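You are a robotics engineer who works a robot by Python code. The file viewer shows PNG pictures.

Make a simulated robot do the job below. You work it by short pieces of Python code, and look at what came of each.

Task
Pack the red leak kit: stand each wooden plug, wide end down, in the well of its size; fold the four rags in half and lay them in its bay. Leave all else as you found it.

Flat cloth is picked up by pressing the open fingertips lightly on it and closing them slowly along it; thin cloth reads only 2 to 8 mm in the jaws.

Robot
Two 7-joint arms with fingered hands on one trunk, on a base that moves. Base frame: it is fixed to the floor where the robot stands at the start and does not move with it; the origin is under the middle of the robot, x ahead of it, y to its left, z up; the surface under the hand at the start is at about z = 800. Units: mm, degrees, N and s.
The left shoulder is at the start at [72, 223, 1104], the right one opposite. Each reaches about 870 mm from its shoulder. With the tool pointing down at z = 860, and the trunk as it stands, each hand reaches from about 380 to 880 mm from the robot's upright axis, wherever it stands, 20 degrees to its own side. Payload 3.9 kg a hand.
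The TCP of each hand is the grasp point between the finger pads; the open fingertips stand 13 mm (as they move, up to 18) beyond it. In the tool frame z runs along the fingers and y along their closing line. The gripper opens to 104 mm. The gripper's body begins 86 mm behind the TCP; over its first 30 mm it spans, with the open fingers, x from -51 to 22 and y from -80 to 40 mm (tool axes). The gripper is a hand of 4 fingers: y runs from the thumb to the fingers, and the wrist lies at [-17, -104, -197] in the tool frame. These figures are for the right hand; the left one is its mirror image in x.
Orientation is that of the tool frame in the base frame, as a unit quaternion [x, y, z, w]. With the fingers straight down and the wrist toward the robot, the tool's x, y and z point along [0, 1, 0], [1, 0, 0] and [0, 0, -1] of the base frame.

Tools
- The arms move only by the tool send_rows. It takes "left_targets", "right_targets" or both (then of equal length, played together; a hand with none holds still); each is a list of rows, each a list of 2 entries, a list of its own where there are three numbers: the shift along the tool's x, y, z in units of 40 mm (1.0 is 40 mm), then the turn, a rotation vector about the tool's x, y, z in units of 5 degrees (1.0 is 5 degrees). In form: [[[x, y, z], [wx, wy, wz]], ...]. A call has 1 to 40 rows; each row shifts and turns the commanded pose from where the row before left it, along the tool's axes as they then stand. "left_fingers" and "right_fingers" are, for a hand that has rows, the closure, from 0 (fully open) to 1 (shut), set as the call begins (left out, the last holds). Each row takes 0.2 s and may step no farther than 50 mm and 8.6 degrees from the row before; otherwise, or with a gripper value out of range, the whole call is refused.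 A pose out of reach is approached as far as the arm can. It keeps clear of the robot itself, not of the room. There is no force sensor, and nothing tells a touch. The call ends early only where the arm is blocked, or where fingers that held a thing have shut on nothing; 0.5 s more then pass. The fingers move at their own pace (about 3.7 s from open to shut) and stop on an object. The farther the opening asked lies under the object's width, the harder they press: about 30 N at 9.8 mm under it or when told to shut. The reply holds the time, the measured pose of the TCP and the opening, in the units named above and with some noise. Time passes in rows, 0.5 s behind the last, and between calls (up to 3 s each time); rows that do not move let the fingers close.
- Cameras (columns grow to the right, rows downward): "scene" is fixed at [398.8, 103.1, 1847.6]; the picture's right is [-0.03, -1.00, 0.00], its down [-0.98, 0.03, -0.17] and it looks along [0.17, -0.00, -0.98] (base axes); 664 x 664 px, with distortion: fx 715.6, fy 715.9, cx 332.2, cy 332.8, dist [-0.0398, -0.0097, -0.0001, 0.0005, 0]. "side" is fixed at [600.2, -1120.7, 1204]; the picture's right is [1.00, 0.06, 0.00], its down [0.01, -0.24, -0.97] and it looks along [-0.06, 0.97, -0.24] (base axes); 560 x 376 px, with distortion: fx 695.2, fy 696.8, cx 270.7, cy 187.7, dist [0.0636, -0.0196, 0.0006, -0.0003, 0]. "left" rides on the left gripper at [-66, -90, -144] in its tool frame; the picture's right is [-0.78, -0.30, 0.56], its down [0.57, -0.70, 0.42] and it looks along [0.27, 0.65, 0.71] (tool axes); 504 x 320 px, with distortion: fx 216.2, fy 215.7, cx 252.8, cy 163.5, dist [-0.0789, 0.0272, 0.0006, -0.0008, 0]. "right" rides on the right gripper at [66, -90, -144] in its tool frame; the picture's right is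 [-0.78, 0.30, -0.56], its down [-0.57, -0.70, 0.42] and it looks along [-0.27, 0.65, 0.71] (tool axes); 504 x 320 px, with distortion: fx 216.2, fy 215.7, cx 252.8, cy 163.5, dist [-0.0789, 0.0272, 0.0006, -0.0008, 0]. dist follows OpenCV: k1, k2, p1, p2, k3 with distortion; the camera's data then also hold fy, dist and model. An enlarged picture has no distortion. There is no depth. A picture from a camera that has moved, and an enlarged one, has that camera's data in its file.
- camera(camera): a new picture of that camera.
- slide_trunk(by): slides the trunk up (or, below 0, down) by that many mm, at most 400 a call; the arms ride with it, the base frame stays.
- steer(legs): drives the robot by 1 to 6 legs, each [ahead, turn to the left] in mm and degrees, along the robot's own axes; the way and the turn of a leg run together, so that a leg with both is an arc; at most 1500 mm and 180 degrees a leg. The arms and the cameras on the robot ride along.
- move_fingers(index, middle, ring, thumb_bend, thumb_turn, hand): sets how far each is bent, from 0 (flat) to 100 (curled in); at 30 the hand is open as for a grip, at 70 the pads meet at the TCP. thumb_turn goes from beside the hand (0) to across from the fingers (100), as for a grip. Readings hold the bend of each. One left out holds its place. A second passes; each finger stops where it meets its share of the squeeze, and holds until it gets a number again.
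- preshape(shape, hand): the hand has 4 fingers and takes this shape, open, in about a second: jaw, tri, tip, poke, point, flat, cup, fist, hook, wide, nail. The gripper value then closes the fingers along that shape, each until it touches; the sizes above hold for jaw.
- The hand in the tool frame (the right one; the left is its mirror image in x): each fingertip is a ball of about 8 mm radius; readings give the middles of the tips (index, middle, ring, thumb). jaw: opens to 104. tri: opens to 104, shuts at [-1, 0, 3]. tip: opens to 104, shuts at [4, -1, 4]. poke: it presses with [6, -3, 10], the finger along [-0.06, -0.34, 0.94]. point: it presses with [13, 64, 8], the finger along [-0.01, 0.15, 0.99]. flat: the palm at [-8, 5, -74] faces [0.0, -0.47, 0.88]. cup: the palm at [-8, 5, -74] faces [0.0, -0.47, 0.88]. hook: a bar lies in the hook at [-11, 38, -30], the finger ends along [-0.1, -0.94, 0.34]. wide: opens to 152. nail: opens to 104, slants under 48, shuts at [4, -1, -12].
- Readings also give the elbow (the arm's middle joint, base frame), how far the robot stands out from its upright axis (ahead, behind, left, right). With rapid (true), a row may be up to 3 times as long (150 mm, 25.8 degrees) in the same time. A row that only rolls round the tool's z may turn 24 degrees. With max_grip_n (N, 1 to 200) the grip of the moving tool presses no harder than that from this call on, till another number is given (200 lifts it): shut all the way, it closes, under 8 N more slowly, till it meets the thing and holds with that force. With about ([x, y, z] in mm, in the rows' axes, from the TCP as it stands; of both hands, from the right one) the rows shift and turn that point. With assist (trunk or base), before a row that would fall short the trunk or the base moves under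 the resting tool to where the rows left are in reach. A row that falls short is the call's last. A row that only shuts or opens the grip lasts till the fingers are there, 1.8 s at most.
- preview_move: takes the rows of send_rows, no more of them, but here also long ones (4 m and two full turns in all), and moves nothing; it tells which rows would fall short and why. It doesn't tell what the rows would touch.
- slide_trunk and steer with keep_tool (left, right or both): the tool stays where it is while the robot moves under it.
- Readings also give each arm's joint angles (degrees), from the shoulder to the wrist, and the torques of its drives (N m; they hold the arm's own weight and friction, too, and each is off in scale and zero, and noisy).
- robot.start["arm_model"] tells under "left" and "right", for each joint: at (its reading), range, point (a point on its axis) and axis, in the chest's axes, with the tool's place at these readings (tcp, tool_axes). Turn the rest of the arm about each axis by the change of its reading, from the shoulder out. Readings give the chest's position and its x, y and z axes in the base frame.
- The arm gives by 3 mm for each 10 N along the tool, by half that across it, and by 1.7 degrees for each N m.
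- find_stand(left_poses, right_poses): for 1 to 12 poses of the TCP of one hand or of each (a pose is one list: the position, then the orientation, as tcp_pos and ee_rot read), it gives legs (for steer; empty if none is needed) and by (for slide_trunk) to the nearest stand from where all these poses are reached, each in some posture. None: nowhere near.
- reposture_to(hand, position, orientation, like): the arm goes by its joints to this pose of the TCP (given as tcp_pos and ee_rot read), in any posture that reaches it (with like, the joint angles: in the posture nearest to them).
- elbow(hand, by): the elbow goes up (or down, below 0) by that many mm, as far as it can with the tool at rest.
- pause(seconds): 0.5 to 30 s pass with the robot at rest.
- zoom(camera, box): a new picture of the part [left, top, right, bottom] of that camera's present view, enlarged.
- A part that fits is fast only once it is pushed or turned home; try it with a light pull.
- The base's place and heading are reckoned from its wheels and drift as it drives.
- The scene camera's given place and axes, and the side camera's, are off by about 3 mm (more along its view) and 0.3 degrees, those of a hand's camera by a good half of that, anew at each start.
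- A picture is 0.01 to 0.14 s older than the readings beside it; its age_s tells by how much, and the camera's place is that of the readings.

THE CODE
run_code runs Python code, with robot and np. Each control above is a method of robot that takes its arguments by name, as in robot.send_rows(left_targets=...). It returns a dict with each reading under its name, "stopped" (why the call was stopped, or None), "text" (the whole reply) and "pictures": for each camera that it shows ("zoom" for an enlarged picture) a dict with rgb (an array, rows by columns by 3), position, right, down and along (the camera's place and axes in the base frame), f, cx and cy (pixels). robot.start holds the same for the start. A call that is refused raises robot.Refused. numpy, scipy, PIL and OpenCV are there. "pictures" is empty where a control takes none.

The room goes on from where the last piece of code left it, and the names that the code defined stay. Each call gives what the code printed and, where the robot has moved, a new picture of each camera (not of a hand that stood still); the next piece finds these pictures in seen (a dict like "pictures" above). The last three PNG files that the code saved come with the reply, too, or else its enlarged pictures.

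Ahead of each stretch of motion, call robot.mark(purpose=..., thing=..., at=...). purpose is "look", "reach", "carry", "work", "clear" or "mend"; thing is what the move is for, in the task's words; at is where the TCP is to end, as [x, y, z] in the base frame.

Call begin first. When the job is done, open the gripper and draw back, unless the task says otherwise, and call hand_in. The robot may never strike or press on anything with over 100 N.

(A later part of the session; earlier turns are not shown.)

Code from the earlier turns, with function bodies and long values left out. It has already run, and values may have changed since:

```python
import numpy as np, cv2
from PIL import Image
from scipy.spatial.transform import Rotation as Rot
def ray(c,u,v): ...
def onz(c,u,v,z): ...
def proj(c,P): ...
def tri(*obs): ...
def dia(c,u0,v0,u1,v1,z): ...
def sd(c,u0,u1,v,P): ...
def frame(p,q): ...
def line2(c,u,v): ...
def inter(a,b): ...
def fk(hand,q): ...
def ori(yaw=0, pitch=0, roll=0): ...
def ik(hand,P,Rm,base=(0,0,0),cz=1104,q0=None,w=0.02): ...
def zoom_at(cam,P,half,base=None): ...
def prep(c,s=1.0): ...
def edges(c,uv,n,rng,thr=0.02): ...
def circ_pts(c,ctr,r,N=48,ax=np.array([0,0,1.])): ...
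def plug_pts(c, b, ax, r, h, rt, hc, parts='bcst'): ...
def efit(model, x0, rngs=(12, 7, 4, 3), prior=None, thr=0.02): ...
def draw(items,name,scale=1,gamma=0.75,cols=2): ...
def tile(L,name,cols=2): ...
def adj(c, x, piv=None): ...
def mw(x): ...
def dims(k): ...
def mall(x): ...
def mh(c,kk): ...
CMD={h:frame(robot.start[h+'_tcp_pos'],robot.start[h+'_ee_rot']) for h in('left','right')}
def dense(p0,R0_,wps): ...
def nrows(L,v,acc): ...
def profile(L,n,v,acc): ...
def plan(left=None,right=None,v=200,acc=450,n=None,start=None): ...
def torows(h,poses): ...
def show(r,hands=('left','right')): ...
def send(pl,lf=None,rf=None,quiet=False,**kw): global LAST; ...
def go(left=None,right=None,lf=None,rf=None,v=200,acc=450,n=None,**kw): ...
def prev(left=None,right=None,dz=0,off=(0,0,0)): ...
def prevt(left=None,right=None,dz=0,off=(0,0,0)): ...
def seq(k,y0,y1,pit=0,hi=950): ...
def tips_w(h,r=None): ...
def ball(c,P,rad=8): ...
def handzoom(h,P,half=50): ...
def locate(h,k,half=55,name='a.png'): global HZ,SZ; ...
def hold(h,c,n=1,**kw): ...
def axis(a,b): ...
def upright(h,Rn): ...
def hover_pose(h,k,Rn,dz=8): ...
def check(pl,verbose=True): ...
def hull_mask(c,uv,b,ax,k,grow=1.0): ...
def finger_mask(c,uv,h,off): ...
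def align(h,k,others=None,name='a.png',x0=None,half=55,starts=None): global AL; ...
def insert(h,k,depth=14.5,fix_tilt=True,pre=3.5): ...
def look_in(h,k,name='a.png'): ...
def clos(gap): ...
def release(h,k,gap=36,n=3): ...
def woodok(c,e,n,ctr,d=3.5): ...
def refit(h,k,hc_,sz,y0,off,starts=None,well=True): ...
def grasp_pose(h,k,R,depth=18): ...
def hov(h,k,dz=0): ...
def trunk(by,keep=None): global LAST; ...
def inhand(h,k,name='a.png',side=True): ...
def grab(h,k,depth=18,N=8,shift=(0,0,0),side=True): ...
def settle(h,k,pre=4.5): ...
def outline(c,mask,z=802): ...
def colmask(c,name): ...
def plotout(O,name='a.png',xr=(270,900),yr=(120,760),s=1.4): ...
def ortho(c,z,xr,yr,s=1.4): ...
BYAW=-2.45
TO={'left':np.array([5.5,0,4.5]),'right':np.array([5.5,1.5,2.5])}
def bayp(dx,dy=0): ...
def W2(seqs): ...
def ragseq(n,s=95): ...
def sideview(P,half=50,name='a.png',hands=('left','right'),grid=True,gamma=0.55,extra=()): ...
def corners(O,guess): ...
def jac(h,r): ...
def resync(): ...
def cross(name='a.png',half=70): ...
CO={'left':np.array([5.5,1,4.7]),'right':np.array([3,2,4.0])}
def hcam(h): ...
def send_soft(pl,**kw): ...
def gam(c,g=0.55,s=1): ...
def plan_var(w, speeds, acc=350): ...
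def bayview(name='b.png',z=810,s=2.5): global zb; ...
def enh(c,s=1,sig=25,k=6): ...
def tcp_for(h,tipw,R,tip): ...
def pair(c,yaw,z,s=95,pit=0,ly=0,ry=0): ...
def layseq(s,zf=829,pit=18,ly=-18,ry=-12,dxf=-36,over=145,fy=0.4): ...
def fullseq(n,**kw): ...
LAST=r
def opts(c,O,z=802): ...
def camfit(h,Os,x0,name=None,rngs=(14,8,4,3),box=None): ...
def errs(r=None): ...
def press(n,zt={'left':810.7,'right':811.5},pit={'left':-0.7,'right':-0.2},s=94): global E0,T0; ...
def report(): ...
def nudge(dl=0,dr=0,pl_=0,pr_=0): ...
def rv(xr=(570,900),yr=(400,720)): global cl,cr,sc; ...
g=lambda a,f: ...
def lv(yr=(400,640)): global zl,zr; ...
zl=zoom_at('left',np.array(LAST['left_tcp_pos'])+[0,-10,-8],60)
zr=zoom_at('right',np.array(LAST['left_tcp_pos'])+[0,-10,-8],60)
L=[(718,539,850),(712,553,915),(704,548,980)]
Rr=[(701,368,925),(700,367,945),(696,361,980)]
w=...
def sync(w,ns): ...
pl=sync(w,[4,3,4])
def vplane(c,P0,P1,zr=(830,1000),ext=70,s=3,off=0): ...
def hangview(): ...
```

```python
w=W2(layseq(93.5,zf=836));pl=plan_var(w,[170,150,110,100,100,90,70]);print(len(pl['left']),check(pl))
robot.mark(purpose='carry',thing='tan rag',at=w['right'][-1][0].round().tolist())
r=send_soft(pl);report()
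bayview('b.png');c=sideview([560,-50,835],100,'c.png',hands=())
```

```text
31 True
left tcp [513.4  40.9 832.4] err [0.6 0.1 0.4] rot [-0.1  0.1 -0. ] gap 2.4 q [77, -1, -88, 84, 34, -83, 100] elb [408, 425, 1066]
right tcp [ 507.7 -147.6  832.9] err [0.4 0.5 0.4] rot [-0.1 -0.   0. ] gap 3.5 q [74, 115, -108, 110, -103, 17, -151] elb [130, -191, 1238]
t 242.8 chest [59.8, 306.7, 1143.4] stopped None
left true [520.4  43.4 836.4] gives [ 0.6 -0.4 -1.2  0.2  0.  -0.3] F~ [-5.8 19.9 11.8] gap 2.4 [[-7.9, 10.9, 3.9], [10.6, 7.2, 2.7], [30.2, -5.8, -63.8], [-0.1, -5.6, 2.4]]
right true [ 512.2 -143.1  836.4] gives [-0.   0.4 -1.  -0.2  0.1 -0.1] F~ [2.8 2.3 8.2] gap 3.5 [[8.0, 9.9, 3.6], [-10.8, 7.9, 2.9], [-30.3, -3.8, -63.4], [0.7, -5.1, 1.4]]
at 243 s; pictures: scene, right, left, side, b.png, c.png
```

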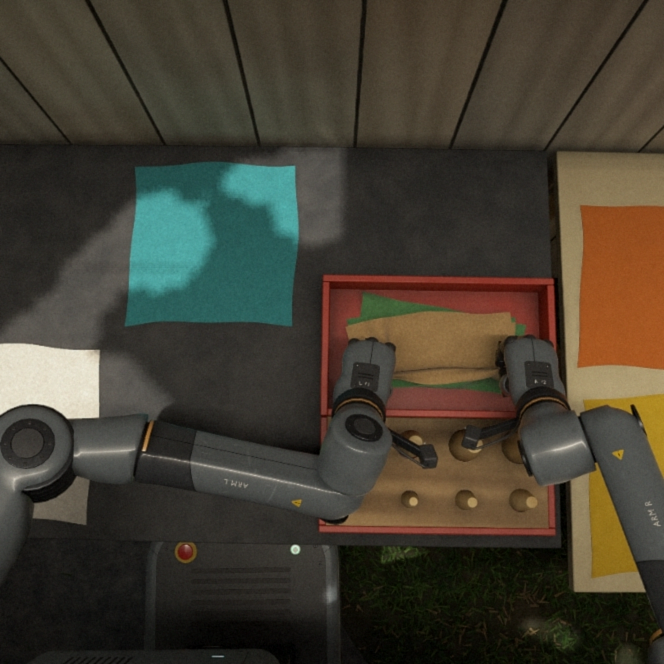

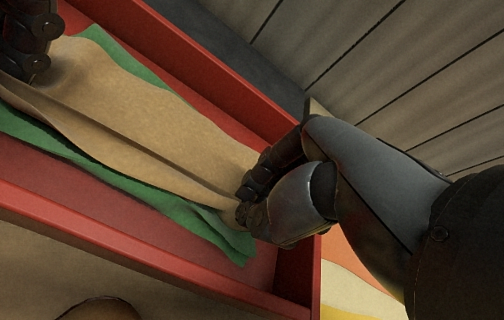

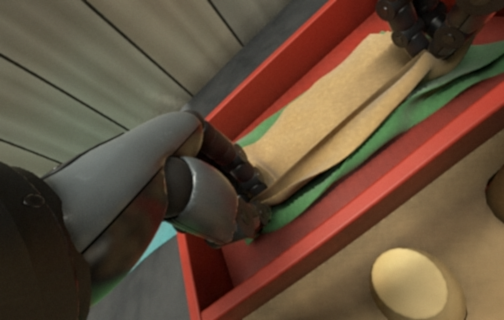

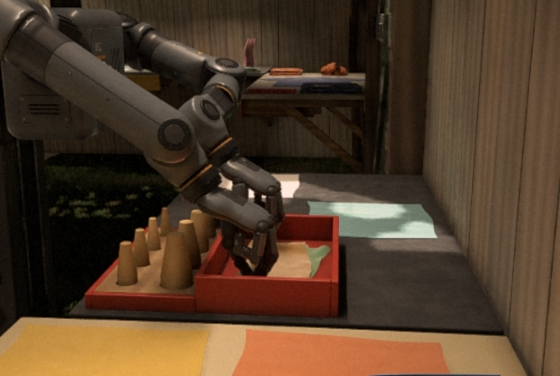

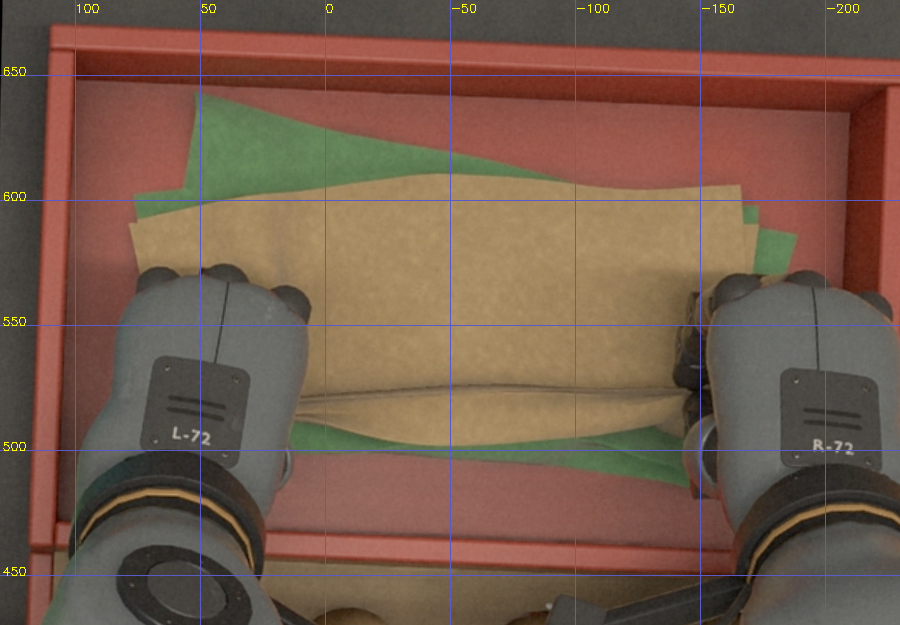

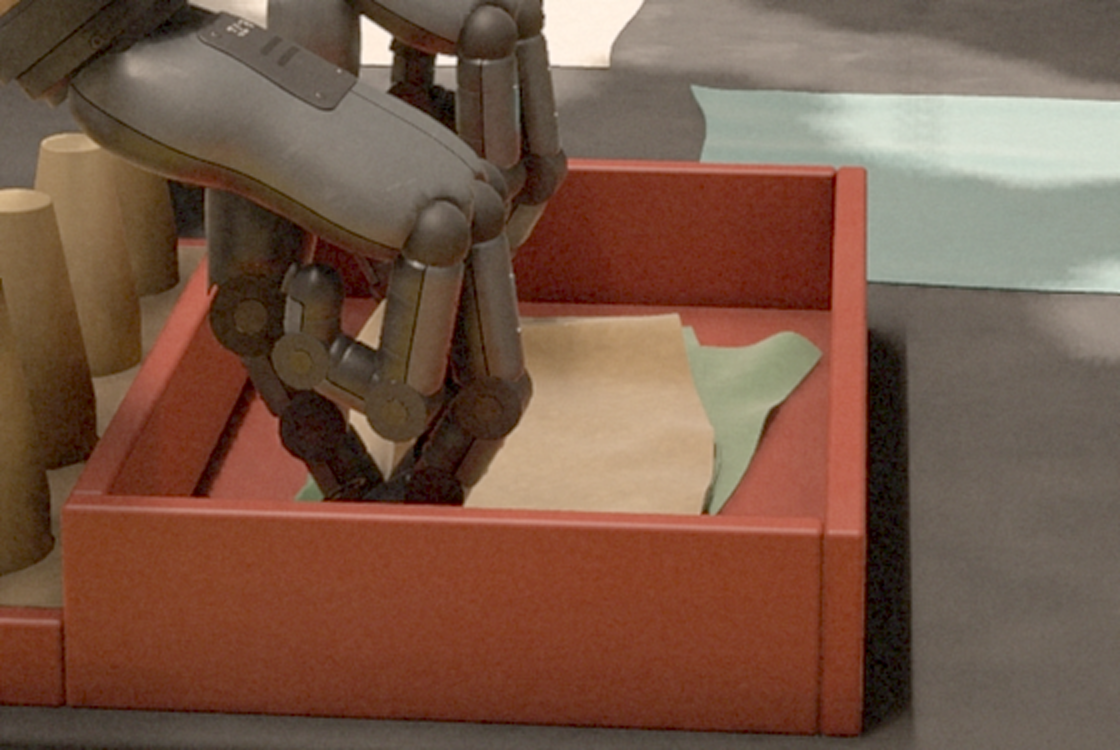

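```python
o=dict(s=93.5,pit=2,ly=-7.2,ry=-4.8)
seq=[(bayp(-37),BYAW,835),(bayp(-39),BYAW,835),(bayp(-41),BYAW,835),(bayp(-42),BYAW,836),(bayp(-42),BYAW,839)]
pl={h:[pair(*s_,**o)[h] for s_ in seq] for h in CMD}
keep=dict(CMD)
for h in CMD: CMD[h]=pl[h][-1]
wl=[(np.array([514,46,880])-TO['left'],ori(-12,2),20),(np.array([545,95,930])-TO['left'],ori(-30,8),0)]
wr=[(np.array([506,-142,880])-TO['right'],ori(-9,2),20),(np.array([530,-125,935])-TO['right'],ori(-10,4),0)]
p2=plan(wl,wr,v=130,acc=350);CMD.update(keep)
pl={h:pl[h]+p2[h] for h in CMD};print(len(pl['left']),check(pl))
robot.mark(purpose='clear',thing='tan rag',at=wr[-1][0].round().tolist())
r=send_soft(pl,lf=clos(32),rf=clos(32))
bayview('b.png',s=3.5);c=sideview([560,-50,835],90,'c.png',hands=())
```

```text
13 True
left tcp [538.2  92.7 926.3] err [0.2 0.2 0.3] rot [-0.1  0.  -0.1] gap 32.0 q [80, 20, -82, 107, 34, -73, 82] elb [438, 524, 1109]
right tcp [ 525.8 -129.6  932. ] err [ 0.3 -0.1  0.5] rot [0.2 0.1 0.1] gap 32.9 q [84, 123, -102, 117, -97, 32, -153] elb [93, -184, 1244]
t 246.0 chest [59.6, 306.6, 1142.4] stopped None
at 246 s; pictures: scene, right, left, side, b.png, c.png
```

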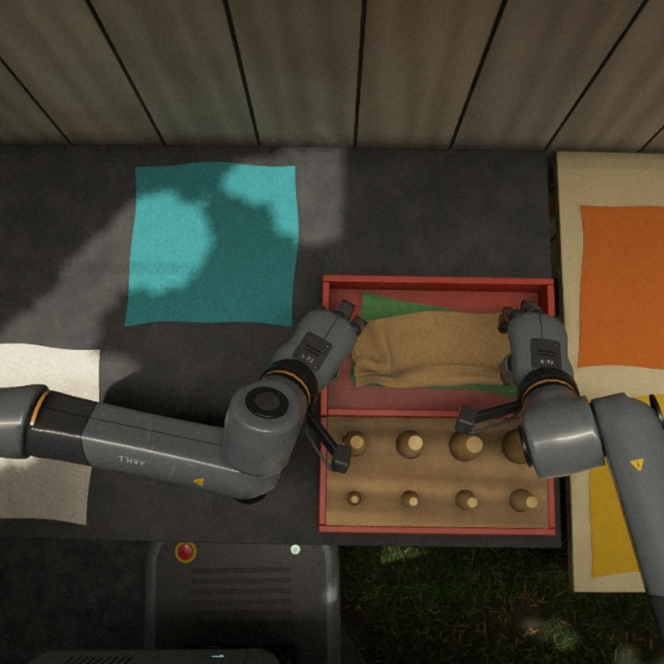

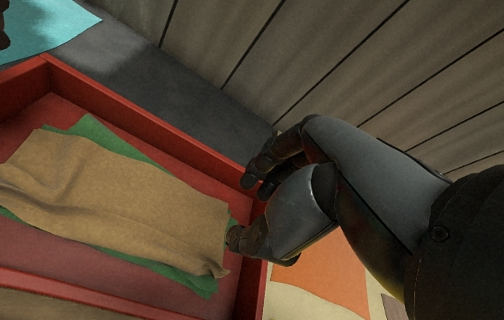

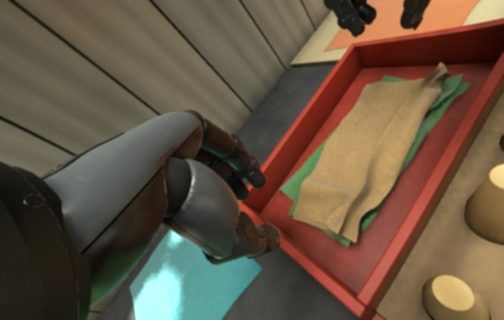

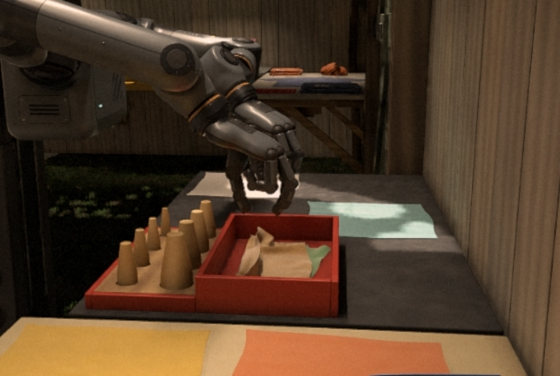

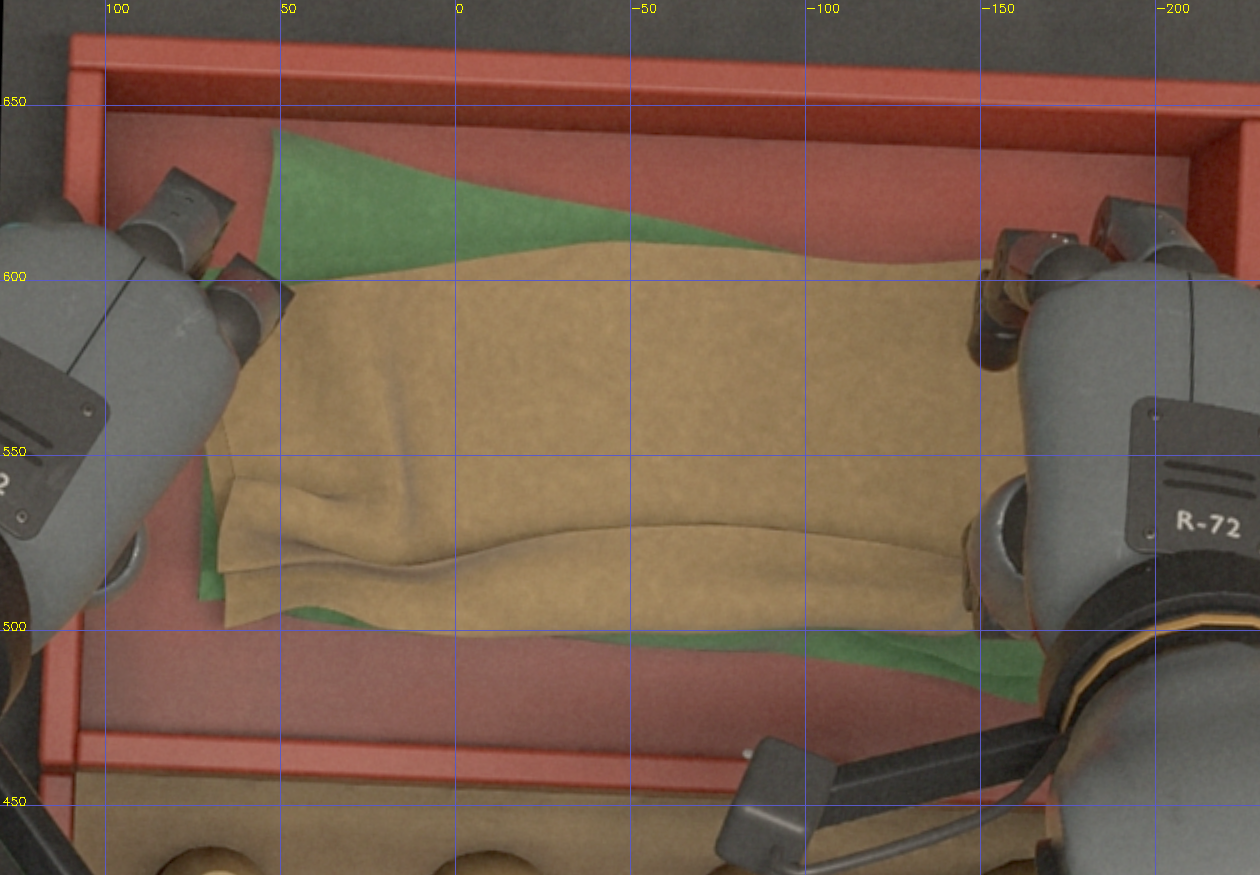

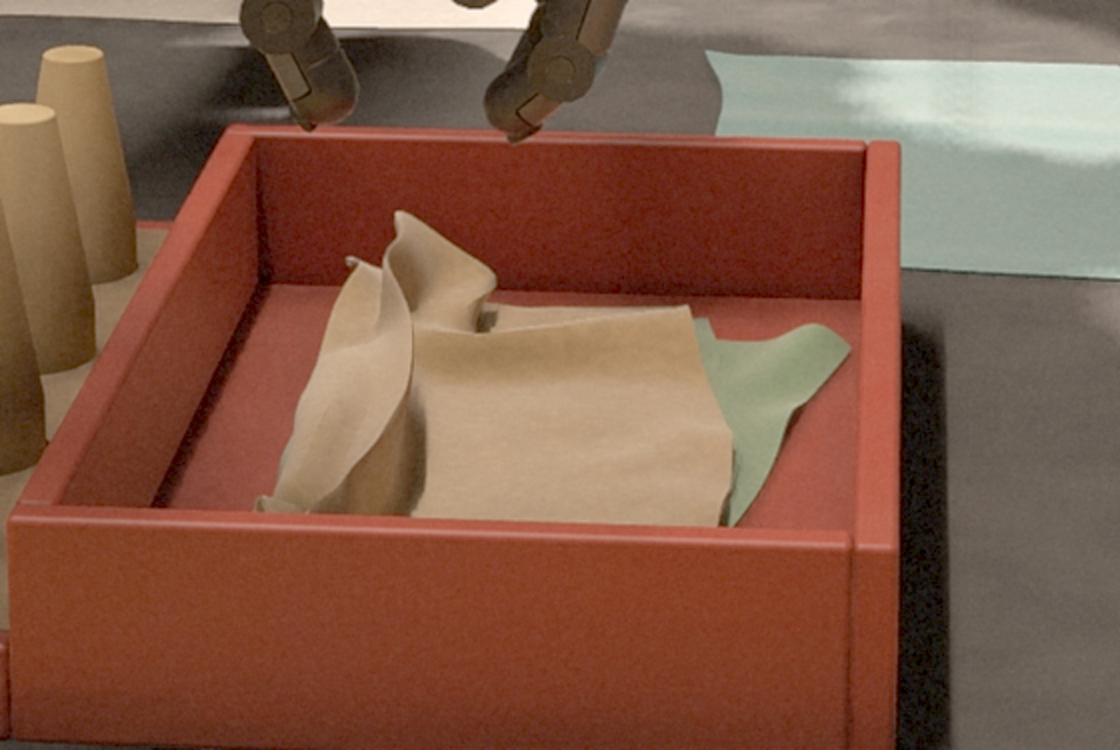

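```python
zl=adj(robot.zoom(camera='left',box=[260,130,420,270])['pictures']['zoom'],np.r_[CO['left'],0,0,0])
zr=adj(robot.zoom(camera='right',box=[0,90,140,220])['pictures']['zoom'],np.r_[CO['right'],0,0,0])
Image.fromarray(g(zl,2.4)).save('a.png');Image.fromarray(g(zr,2.4)).save('b.png')
Image.fromarray(np.hstack([ortho(c,810,(480,660),(-30,110),4.5) for c in(zl,zr)])).save('c.png')
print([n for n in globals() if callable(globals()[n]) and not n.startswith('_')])
```

```text
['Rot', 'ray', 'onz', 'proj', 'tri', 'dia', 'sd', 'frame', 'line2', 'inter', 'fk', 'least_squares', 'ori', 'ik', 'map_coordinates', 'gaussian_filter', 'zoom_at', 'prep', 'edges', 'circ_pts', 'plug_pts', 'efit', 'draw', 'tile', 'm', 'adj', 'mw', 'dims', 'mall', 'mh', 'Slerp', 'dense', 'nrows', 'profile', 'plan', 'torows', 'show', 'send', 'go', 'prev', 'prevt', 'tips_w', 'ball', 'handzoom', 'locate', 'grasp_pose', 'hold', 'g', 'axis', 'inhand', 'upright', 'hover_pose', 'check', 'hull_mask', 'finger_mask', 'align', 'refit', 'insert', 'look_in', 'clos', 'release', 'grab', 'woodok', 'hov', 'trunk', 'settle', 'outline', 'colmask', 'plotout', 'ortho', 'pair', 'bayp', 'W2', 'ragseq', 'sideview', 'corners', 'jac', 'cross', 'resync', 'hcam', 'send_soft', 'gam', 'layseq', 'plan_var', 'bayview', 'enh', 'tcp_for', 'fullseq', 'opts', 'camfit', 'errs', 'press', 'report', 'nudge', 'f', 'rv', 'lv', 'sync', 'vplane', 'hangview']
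at 246 s; pictures: a.png, b.png, c.png
```

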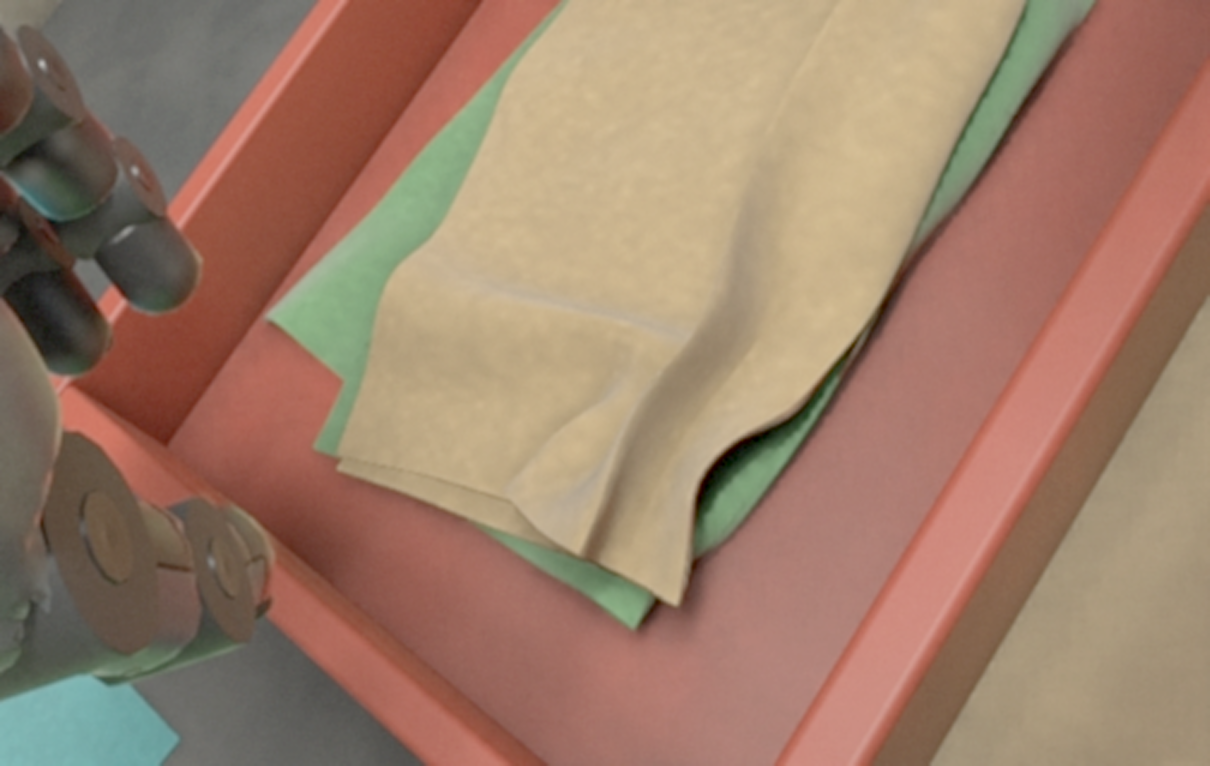

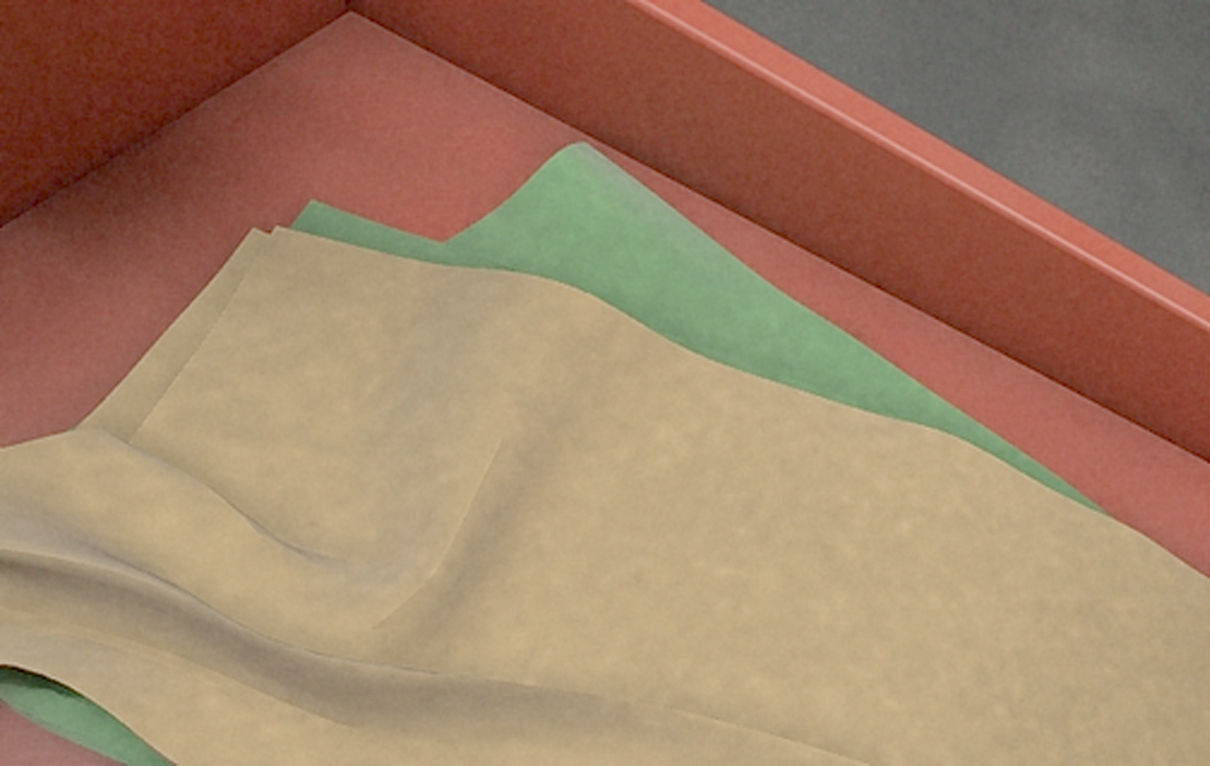

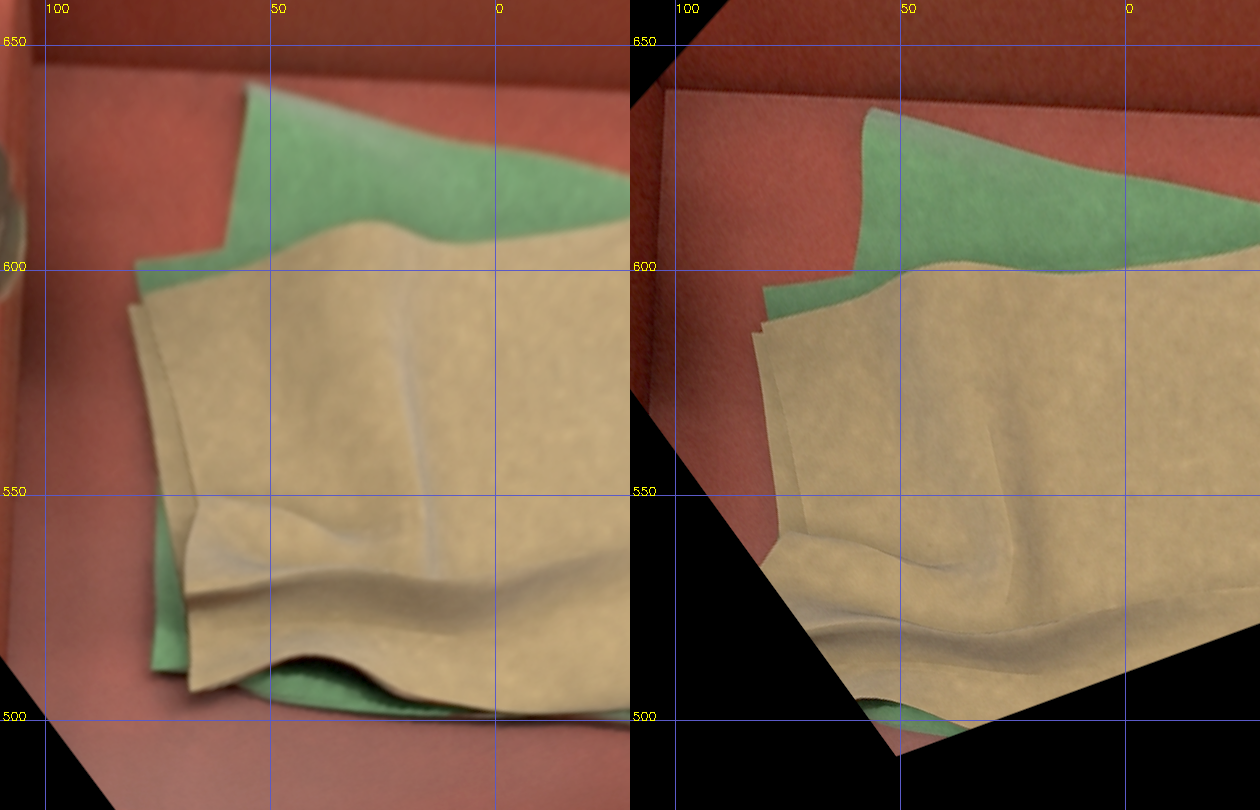

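```python
def poke_pose(P,yaw,pit):
    R=ori(yaw,pit);return np.array(P,float)-TO['left']+[-1,1,0]+[0,0,8]-R@np.array([-6,-0.3,2.5]),R
for yaw,pit in((-40,22),(-50,22),(-30,15),(-45,30)):
    A=poke_pose((590,70,811),yaw,pit);B=poke_pose((622,58,811),yaw,pit)
    pl=plan([(A[0]+[0,0,50],A[1],10),(A[0],A[1],0),(B[0],B[1],0)],None,v=100)
    print(yaw,pit,check(pl),'cam',A[0]+A[1]@[-66,-90,-144],'wrist',A[0]+A[1]@[17,-104,-197],'knuckle',B[0]+B[1]@[-6,42,-40],B[0]+B[1]@[40,42,-60])
```

```text
-40 22 True cam [437.7 111.3 917.2] wrist [465.9 196.  961.1] knuckle [631.8  41.5 870.3] [655.7  81.6 888.8]
-50 22 True cam [447.3 135.7 917.2] wrist [489.8 214.2 961.1] knuckle [629.   38.7 870.3] [659.4  74.  888.8]
-30 15 True cam [444.1  78.8 933.3] wrist [462.  164.3 980.9] knuckle [639.9  41.6 867. ] [658.4  84.  886.3]
-45 30 True cam [432.8 132.8 897. ] wrist [464.2 218.8 935.9] knuckle [624.9  45.6 873. ] [650.3  85.2 890.3]
at 246 s; pictures: scene, side
```

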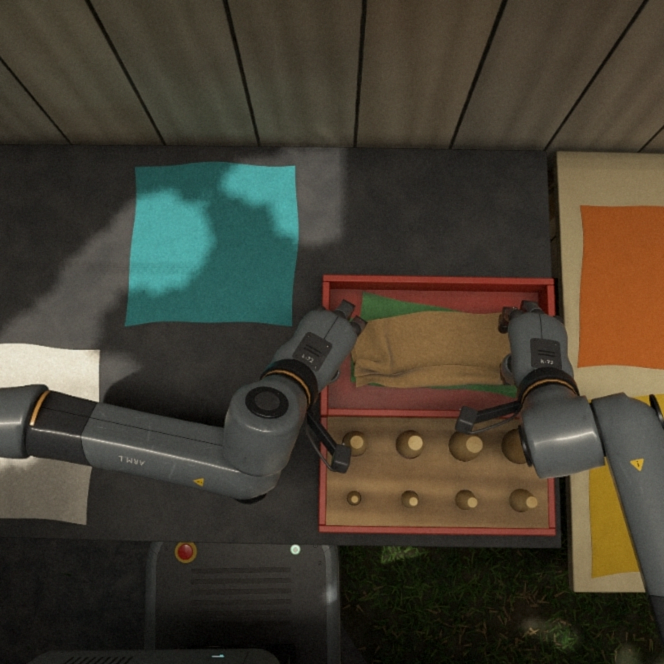

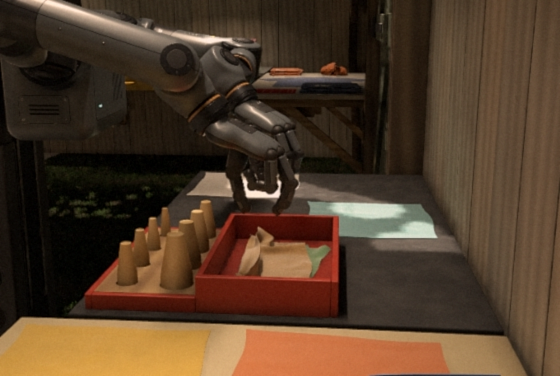

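```python
robot.mark(purpose='mend',thing='green rag',at=[585,68,815])
LAST=robot.preshape(shape='poke',hand='left');print(LAST['left_fingertips'],LAST['left_bend'])
T=np.array(LAST['left_fingertips'])
for yaw,pit in((-40,22),(-30,15),(-35,18),(-45,15)):
    R=ori(yaw,pit);P=np.array([590,70,819])
    print(yaw,pit,(P+(T-T[0])@R.T).round())
c=sideview([545,95,950],60,'c.png',hands=())
a=zoom_at('right',np.array(LAST['left_tcp_pos'])+[0,0,20],80);Image.fromarray(g(a,2)).save('a.png')
```

```text
[[-6.3, -5.5, 2.1], [11.4, -3.0, -40.2], [29.5, -6.5, -49.4], [-19.6, 2.6, -34.3]] [73.0, 90.0, 93.0, 100.0, 83.0]
-40 22 [[590.  70. 819.]
 [591.  92. 859.]
 [598. 110. 866.]
 [577.  64. 856.]]
-30 15 [[590.  70. 819.]
 [591.  90. 861.]
 [596. 108. 868.]
 [582.  59. 856.]]
-35 18 [[590.  70. 819.]
 [591.  91. 860.]
 [597. 109. 868.]
 [579.  61. 856.]]
-45 15 [[590.  70. 819.]
 [596.  89. 861.]
 [605. 105. 868.]
 [579.  62. 856.]]
at 248 s; pictures: scene, left, side, c.png, a.png
```

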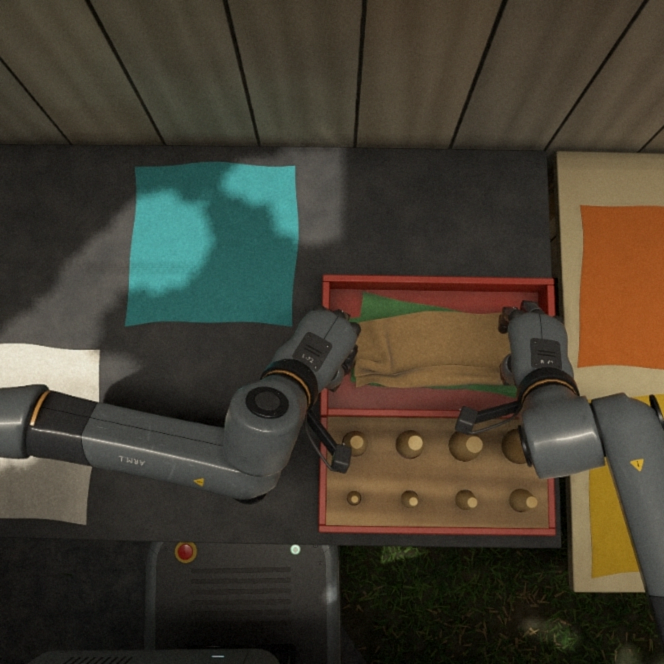

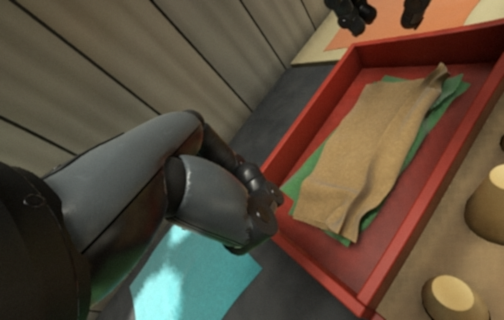

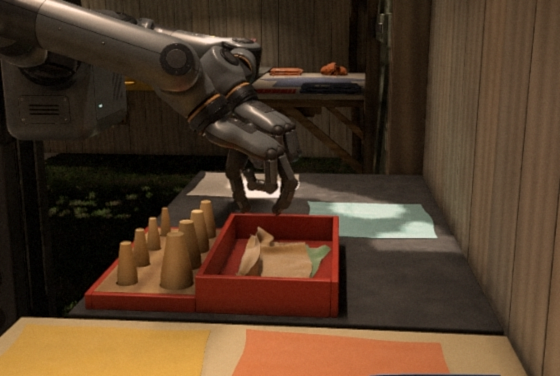

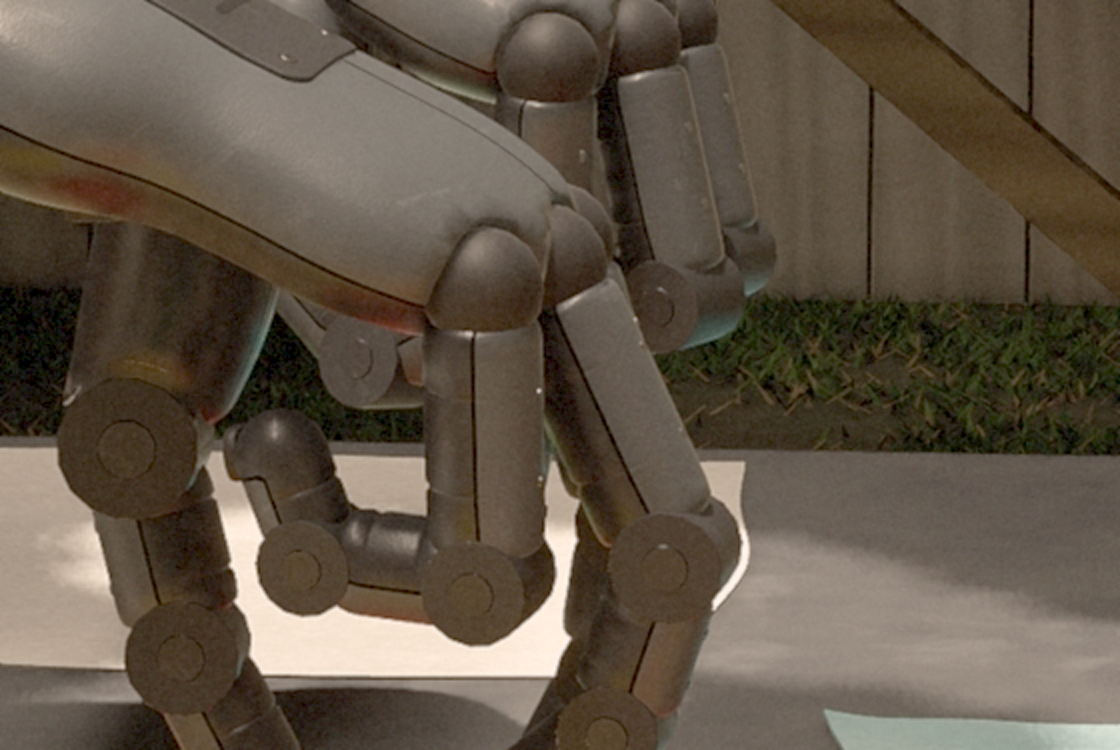

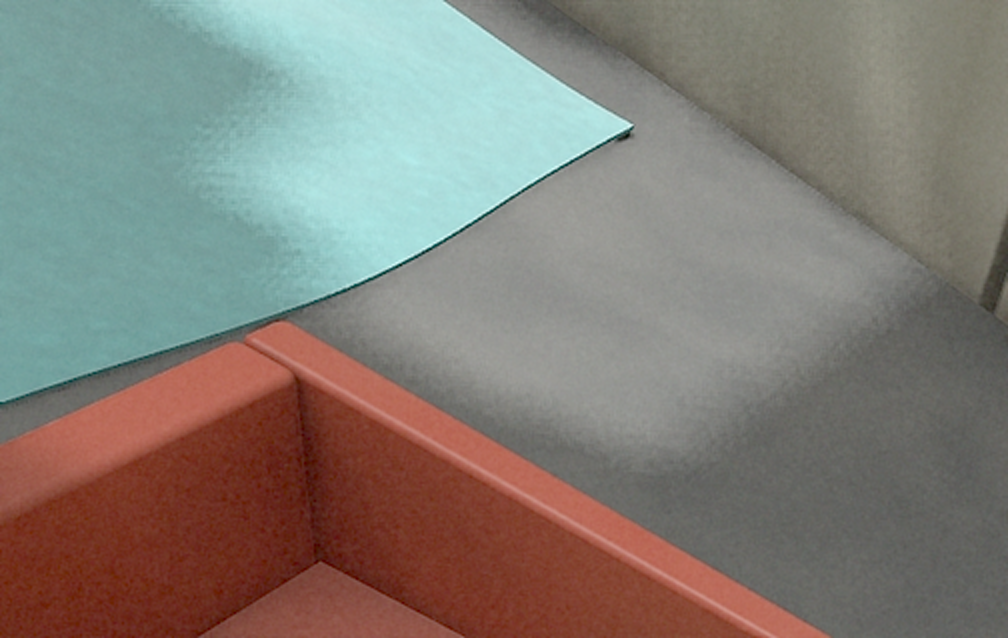

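```python
LAST=robot.preshape(shape='poke',hand='right');print(LAST['right_fingertips'])
tipR=np.array(LAST['right_fingertips'][0])
TOb=np.array([8.,3.,3.5])
def rp(P,yaw=-5,pit=20):
    R=ori(yaw,pit);return (np.array(P,float)+[0,0,8]-TOb-R@tipR,R)
A=rp((588,69,811))
wr=[(A[0]+[-10,-60,115],A[1],40),(A[0]+[0,0,70],A[1],25),(A[0]+[0,0,18],A[1],0)]
wl=[(np.array([620,230,960])-TO['left'],ori(-15,4),60),(np.array([715,367,915])-TO['left'],ori(-1.4,0),0)]
pl=plan(wl,wr,v=170,acc=400);print(len(pl['left']),check(pl))
print([round(np.linalg.norm(a[0]-b[0])) for a,b in zip(pl['left'],pl['right'])])
robot.mark(purpose='mend',thing='green rag',at=wr[-1][0].round().tolist())
r=send_soft(pl)
bayview('b.png',s=3.5);c=sideview([590,60,835],55,'c.png',hands=('right',))
a=zoom_at('right',np.array([590,66,812]),70);Image.fromarray(g(a,2.2)).save('a.png');print(tips_w('right')+TOb)
```

```text
[[7.1, 2.0, 4.2], [-11.1, -3.2, -40.8], [-30.3, -6.3, -50.3], [14.5, -1.2, -35.5]]
12 True
[223, 226, 230, 235, 239, 245, 253, 263, 279, 308, 333, 341]
left tcp [708.  365.  910.4] err [ 0.   0.5 -0.6] rot [-0.2  0.2 -0.1] gap 0.0 q [71, 50, -74, 103, 46, -70, 75] elb [400, 671, 1121]
right tcp [576.4  58.4 836.9] err [ 0.3 -0.8  0.1] rot [-0.1 -0.  -0.1] gap 0.0 q [37, 87, -56, 130, -164, 55, -93] elb [226, -193, 1139]
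t 252.5 chest [59.6, 306.9, 1143.2] stopped None
[[586.5  67.9 838.9]
 [564.   51.9 881.8]
 [556.9  33.2 888.8]
 [568.7  69.8 876.3]]
at 253 s; pictures: scene, right, left, side, b.png, c.png, a.png
```

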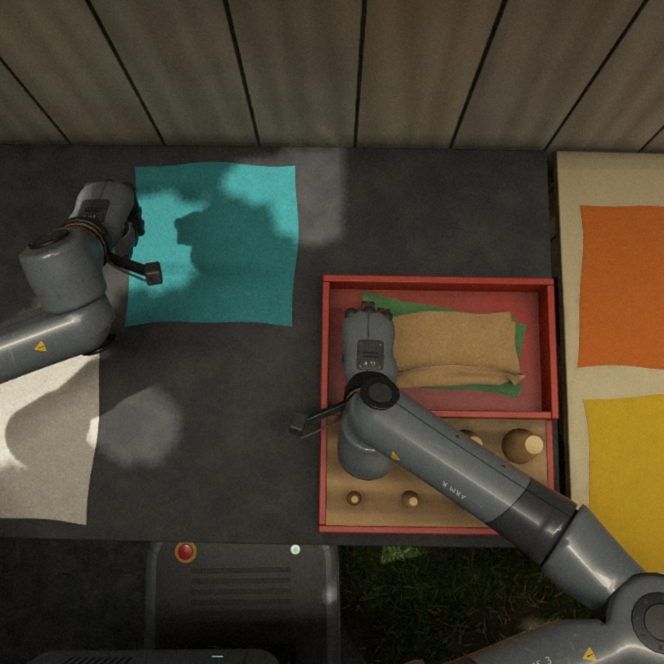

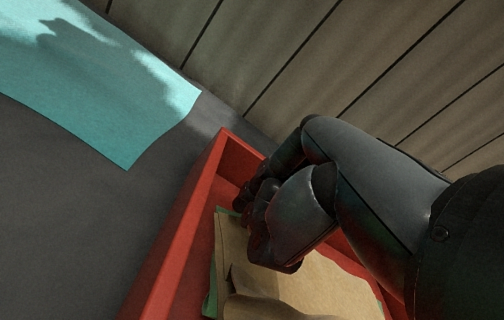

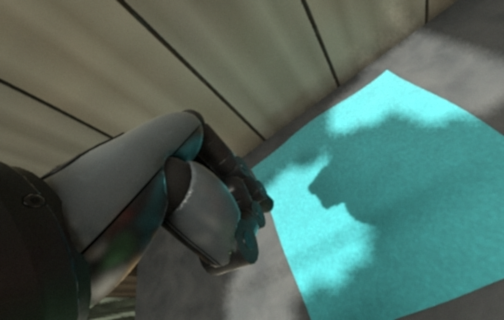

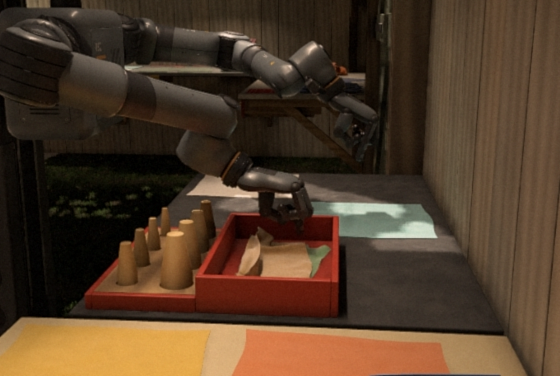

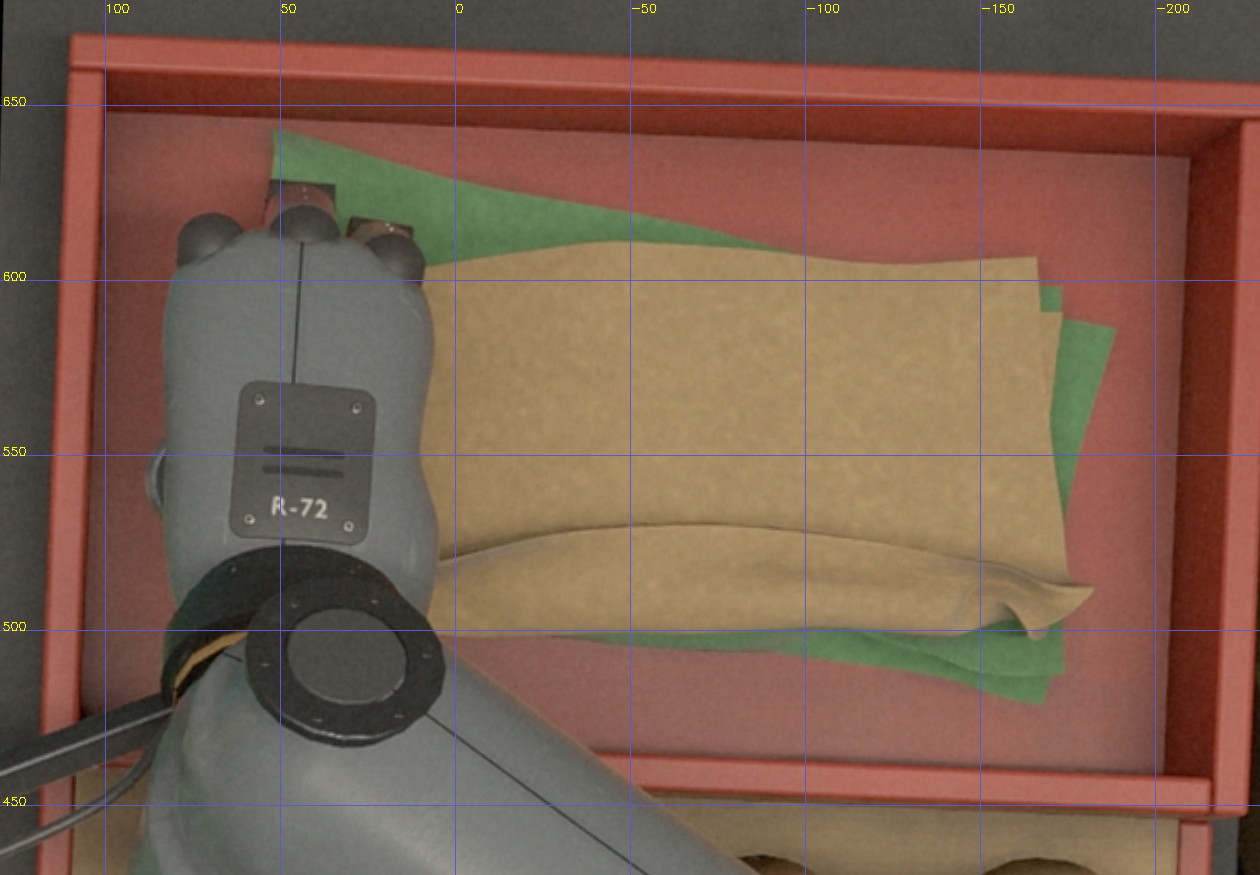

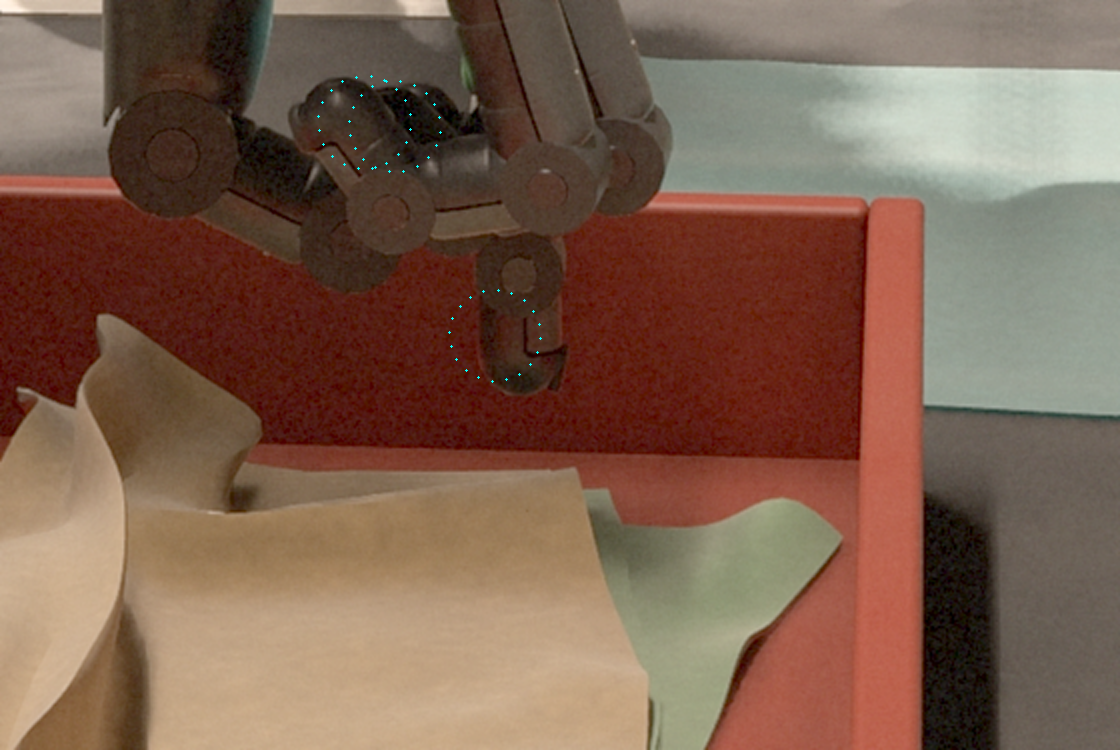

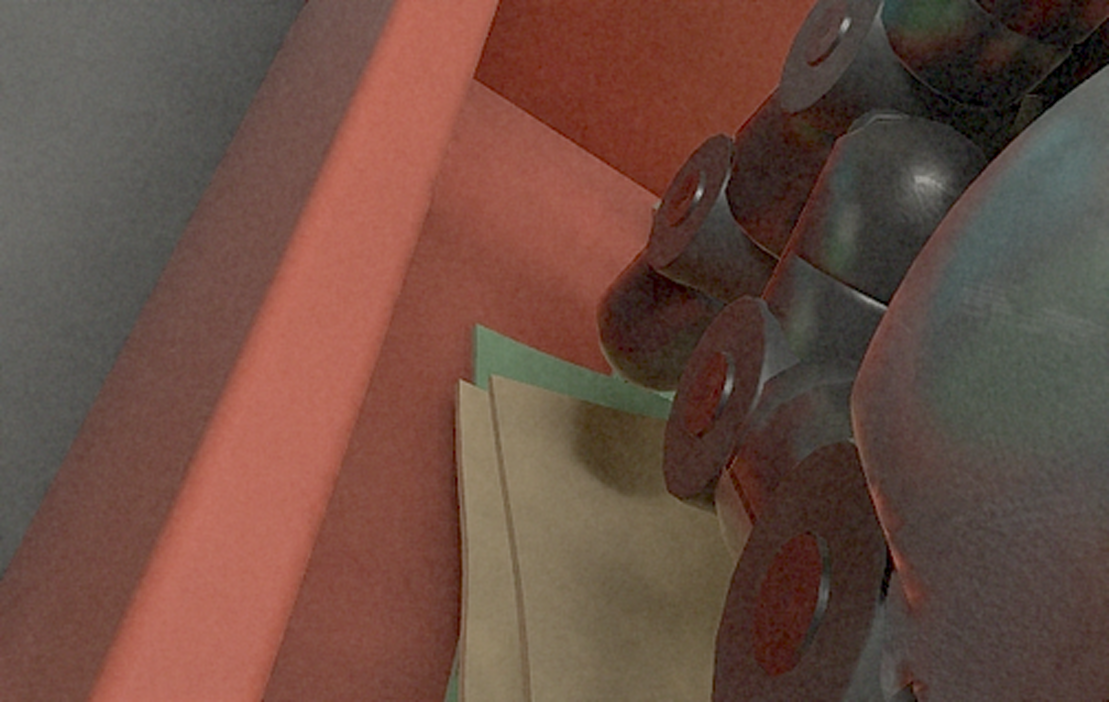

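```python
print(a['rgb'].shape)
for nm,(u,v) in dict(green=(477,325),tanT=(490,376),tanB=(459,380),baycorner=(475,80)).items():
    print(nm,onz(a,u/2.2,v/2.2,806.5+(2 if nm=='green' else 4 if nm!='baycorner' else 0)-3.5))
print(tips_w('right')[0],proj(a,tips_w('right')[0])*2.2,bayp(90.5,155.5))
```

```text
(319, 504, 3)
green [593.3  73.8 805. ]
tanT [584.9  71.7 807. ]
tanB [582.   75.5 807. ]
baycorner [638.4  81.4 803. ]
[578.5  64.9 835.4] [[679.6 306.7]] [648.9  99.8]
at 253 s; pictures: none, as the robot has not moved
```

```python
p,R=CMD['right'];E0=errs();T0={h:np.array(LAST[h+'_joint torques']) for h in CMD}
q=p+[0,0,-20]
pl={'right':[(p+[0,0,-7],R),(p+[0,0,-14],R),(p+[0,0,-18],R),(q,R),(q,R)]+[(q+np.array([27,-3*f,0])*f,R) for f in(0.08,0.25,0.45,0.65,0.83,0.95,1)]}
robot.mark(purpose='mend',thing='green rag',at=pl['right'][-1][0].round().tolist())
r=send_soft(pl);report()
bayview('b.png',s=3.5);c=sideview([590,60,835],55,'c.png',hands=())
a=zoom_at('right',np.array([600,66,812]),90);Image.fromarray(g(a,2.2)).save('a.png');print(tips_w('right')+TOb)
```

```text
right tcp [603.8  55.9 818.9] err [ 0.7 -0.3  2.1] rot [0.  0.4 0.2] gap 0.0 q [7, 65, -21, 121, -163, 54, -122] elb [180, -173, 1014]
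t 255.3 chest [59.5, 306.8, 1141.8] stopped None
left true [714.8 367.5 914.6] gives [-0.2  0.   0.2 -0.1 -0.1  0. ] F~ [-2.1  1.4  1.1] gap 0.0 [[-7.6, 0.5, 3.4], [11.0, -4.2, -46.1], [30.3, -7.3, -54.4], [-7.5, -3.4, -40.1]]
right true [608.3  60.4 822.4] gives [0.4 0.5 2.  0.1 0.5 0.3] F~ [ 8.6 -0.1 -4.7] gap 0.0 [[6.7, 0.9, 1.9], [-11.3, -4.1, -45.6], [-30.6, -6.8, -54.0], [6.9, -3.1, -39.4]]
[[613.8  65.5 820.9]
 [591.8  49.2 864. ]
 [584.8  30.4 871. ]
 [596.3  67.1 858.5]]
at 255 s; pictures: scene, right, side, b.png, c.png, a.png
```

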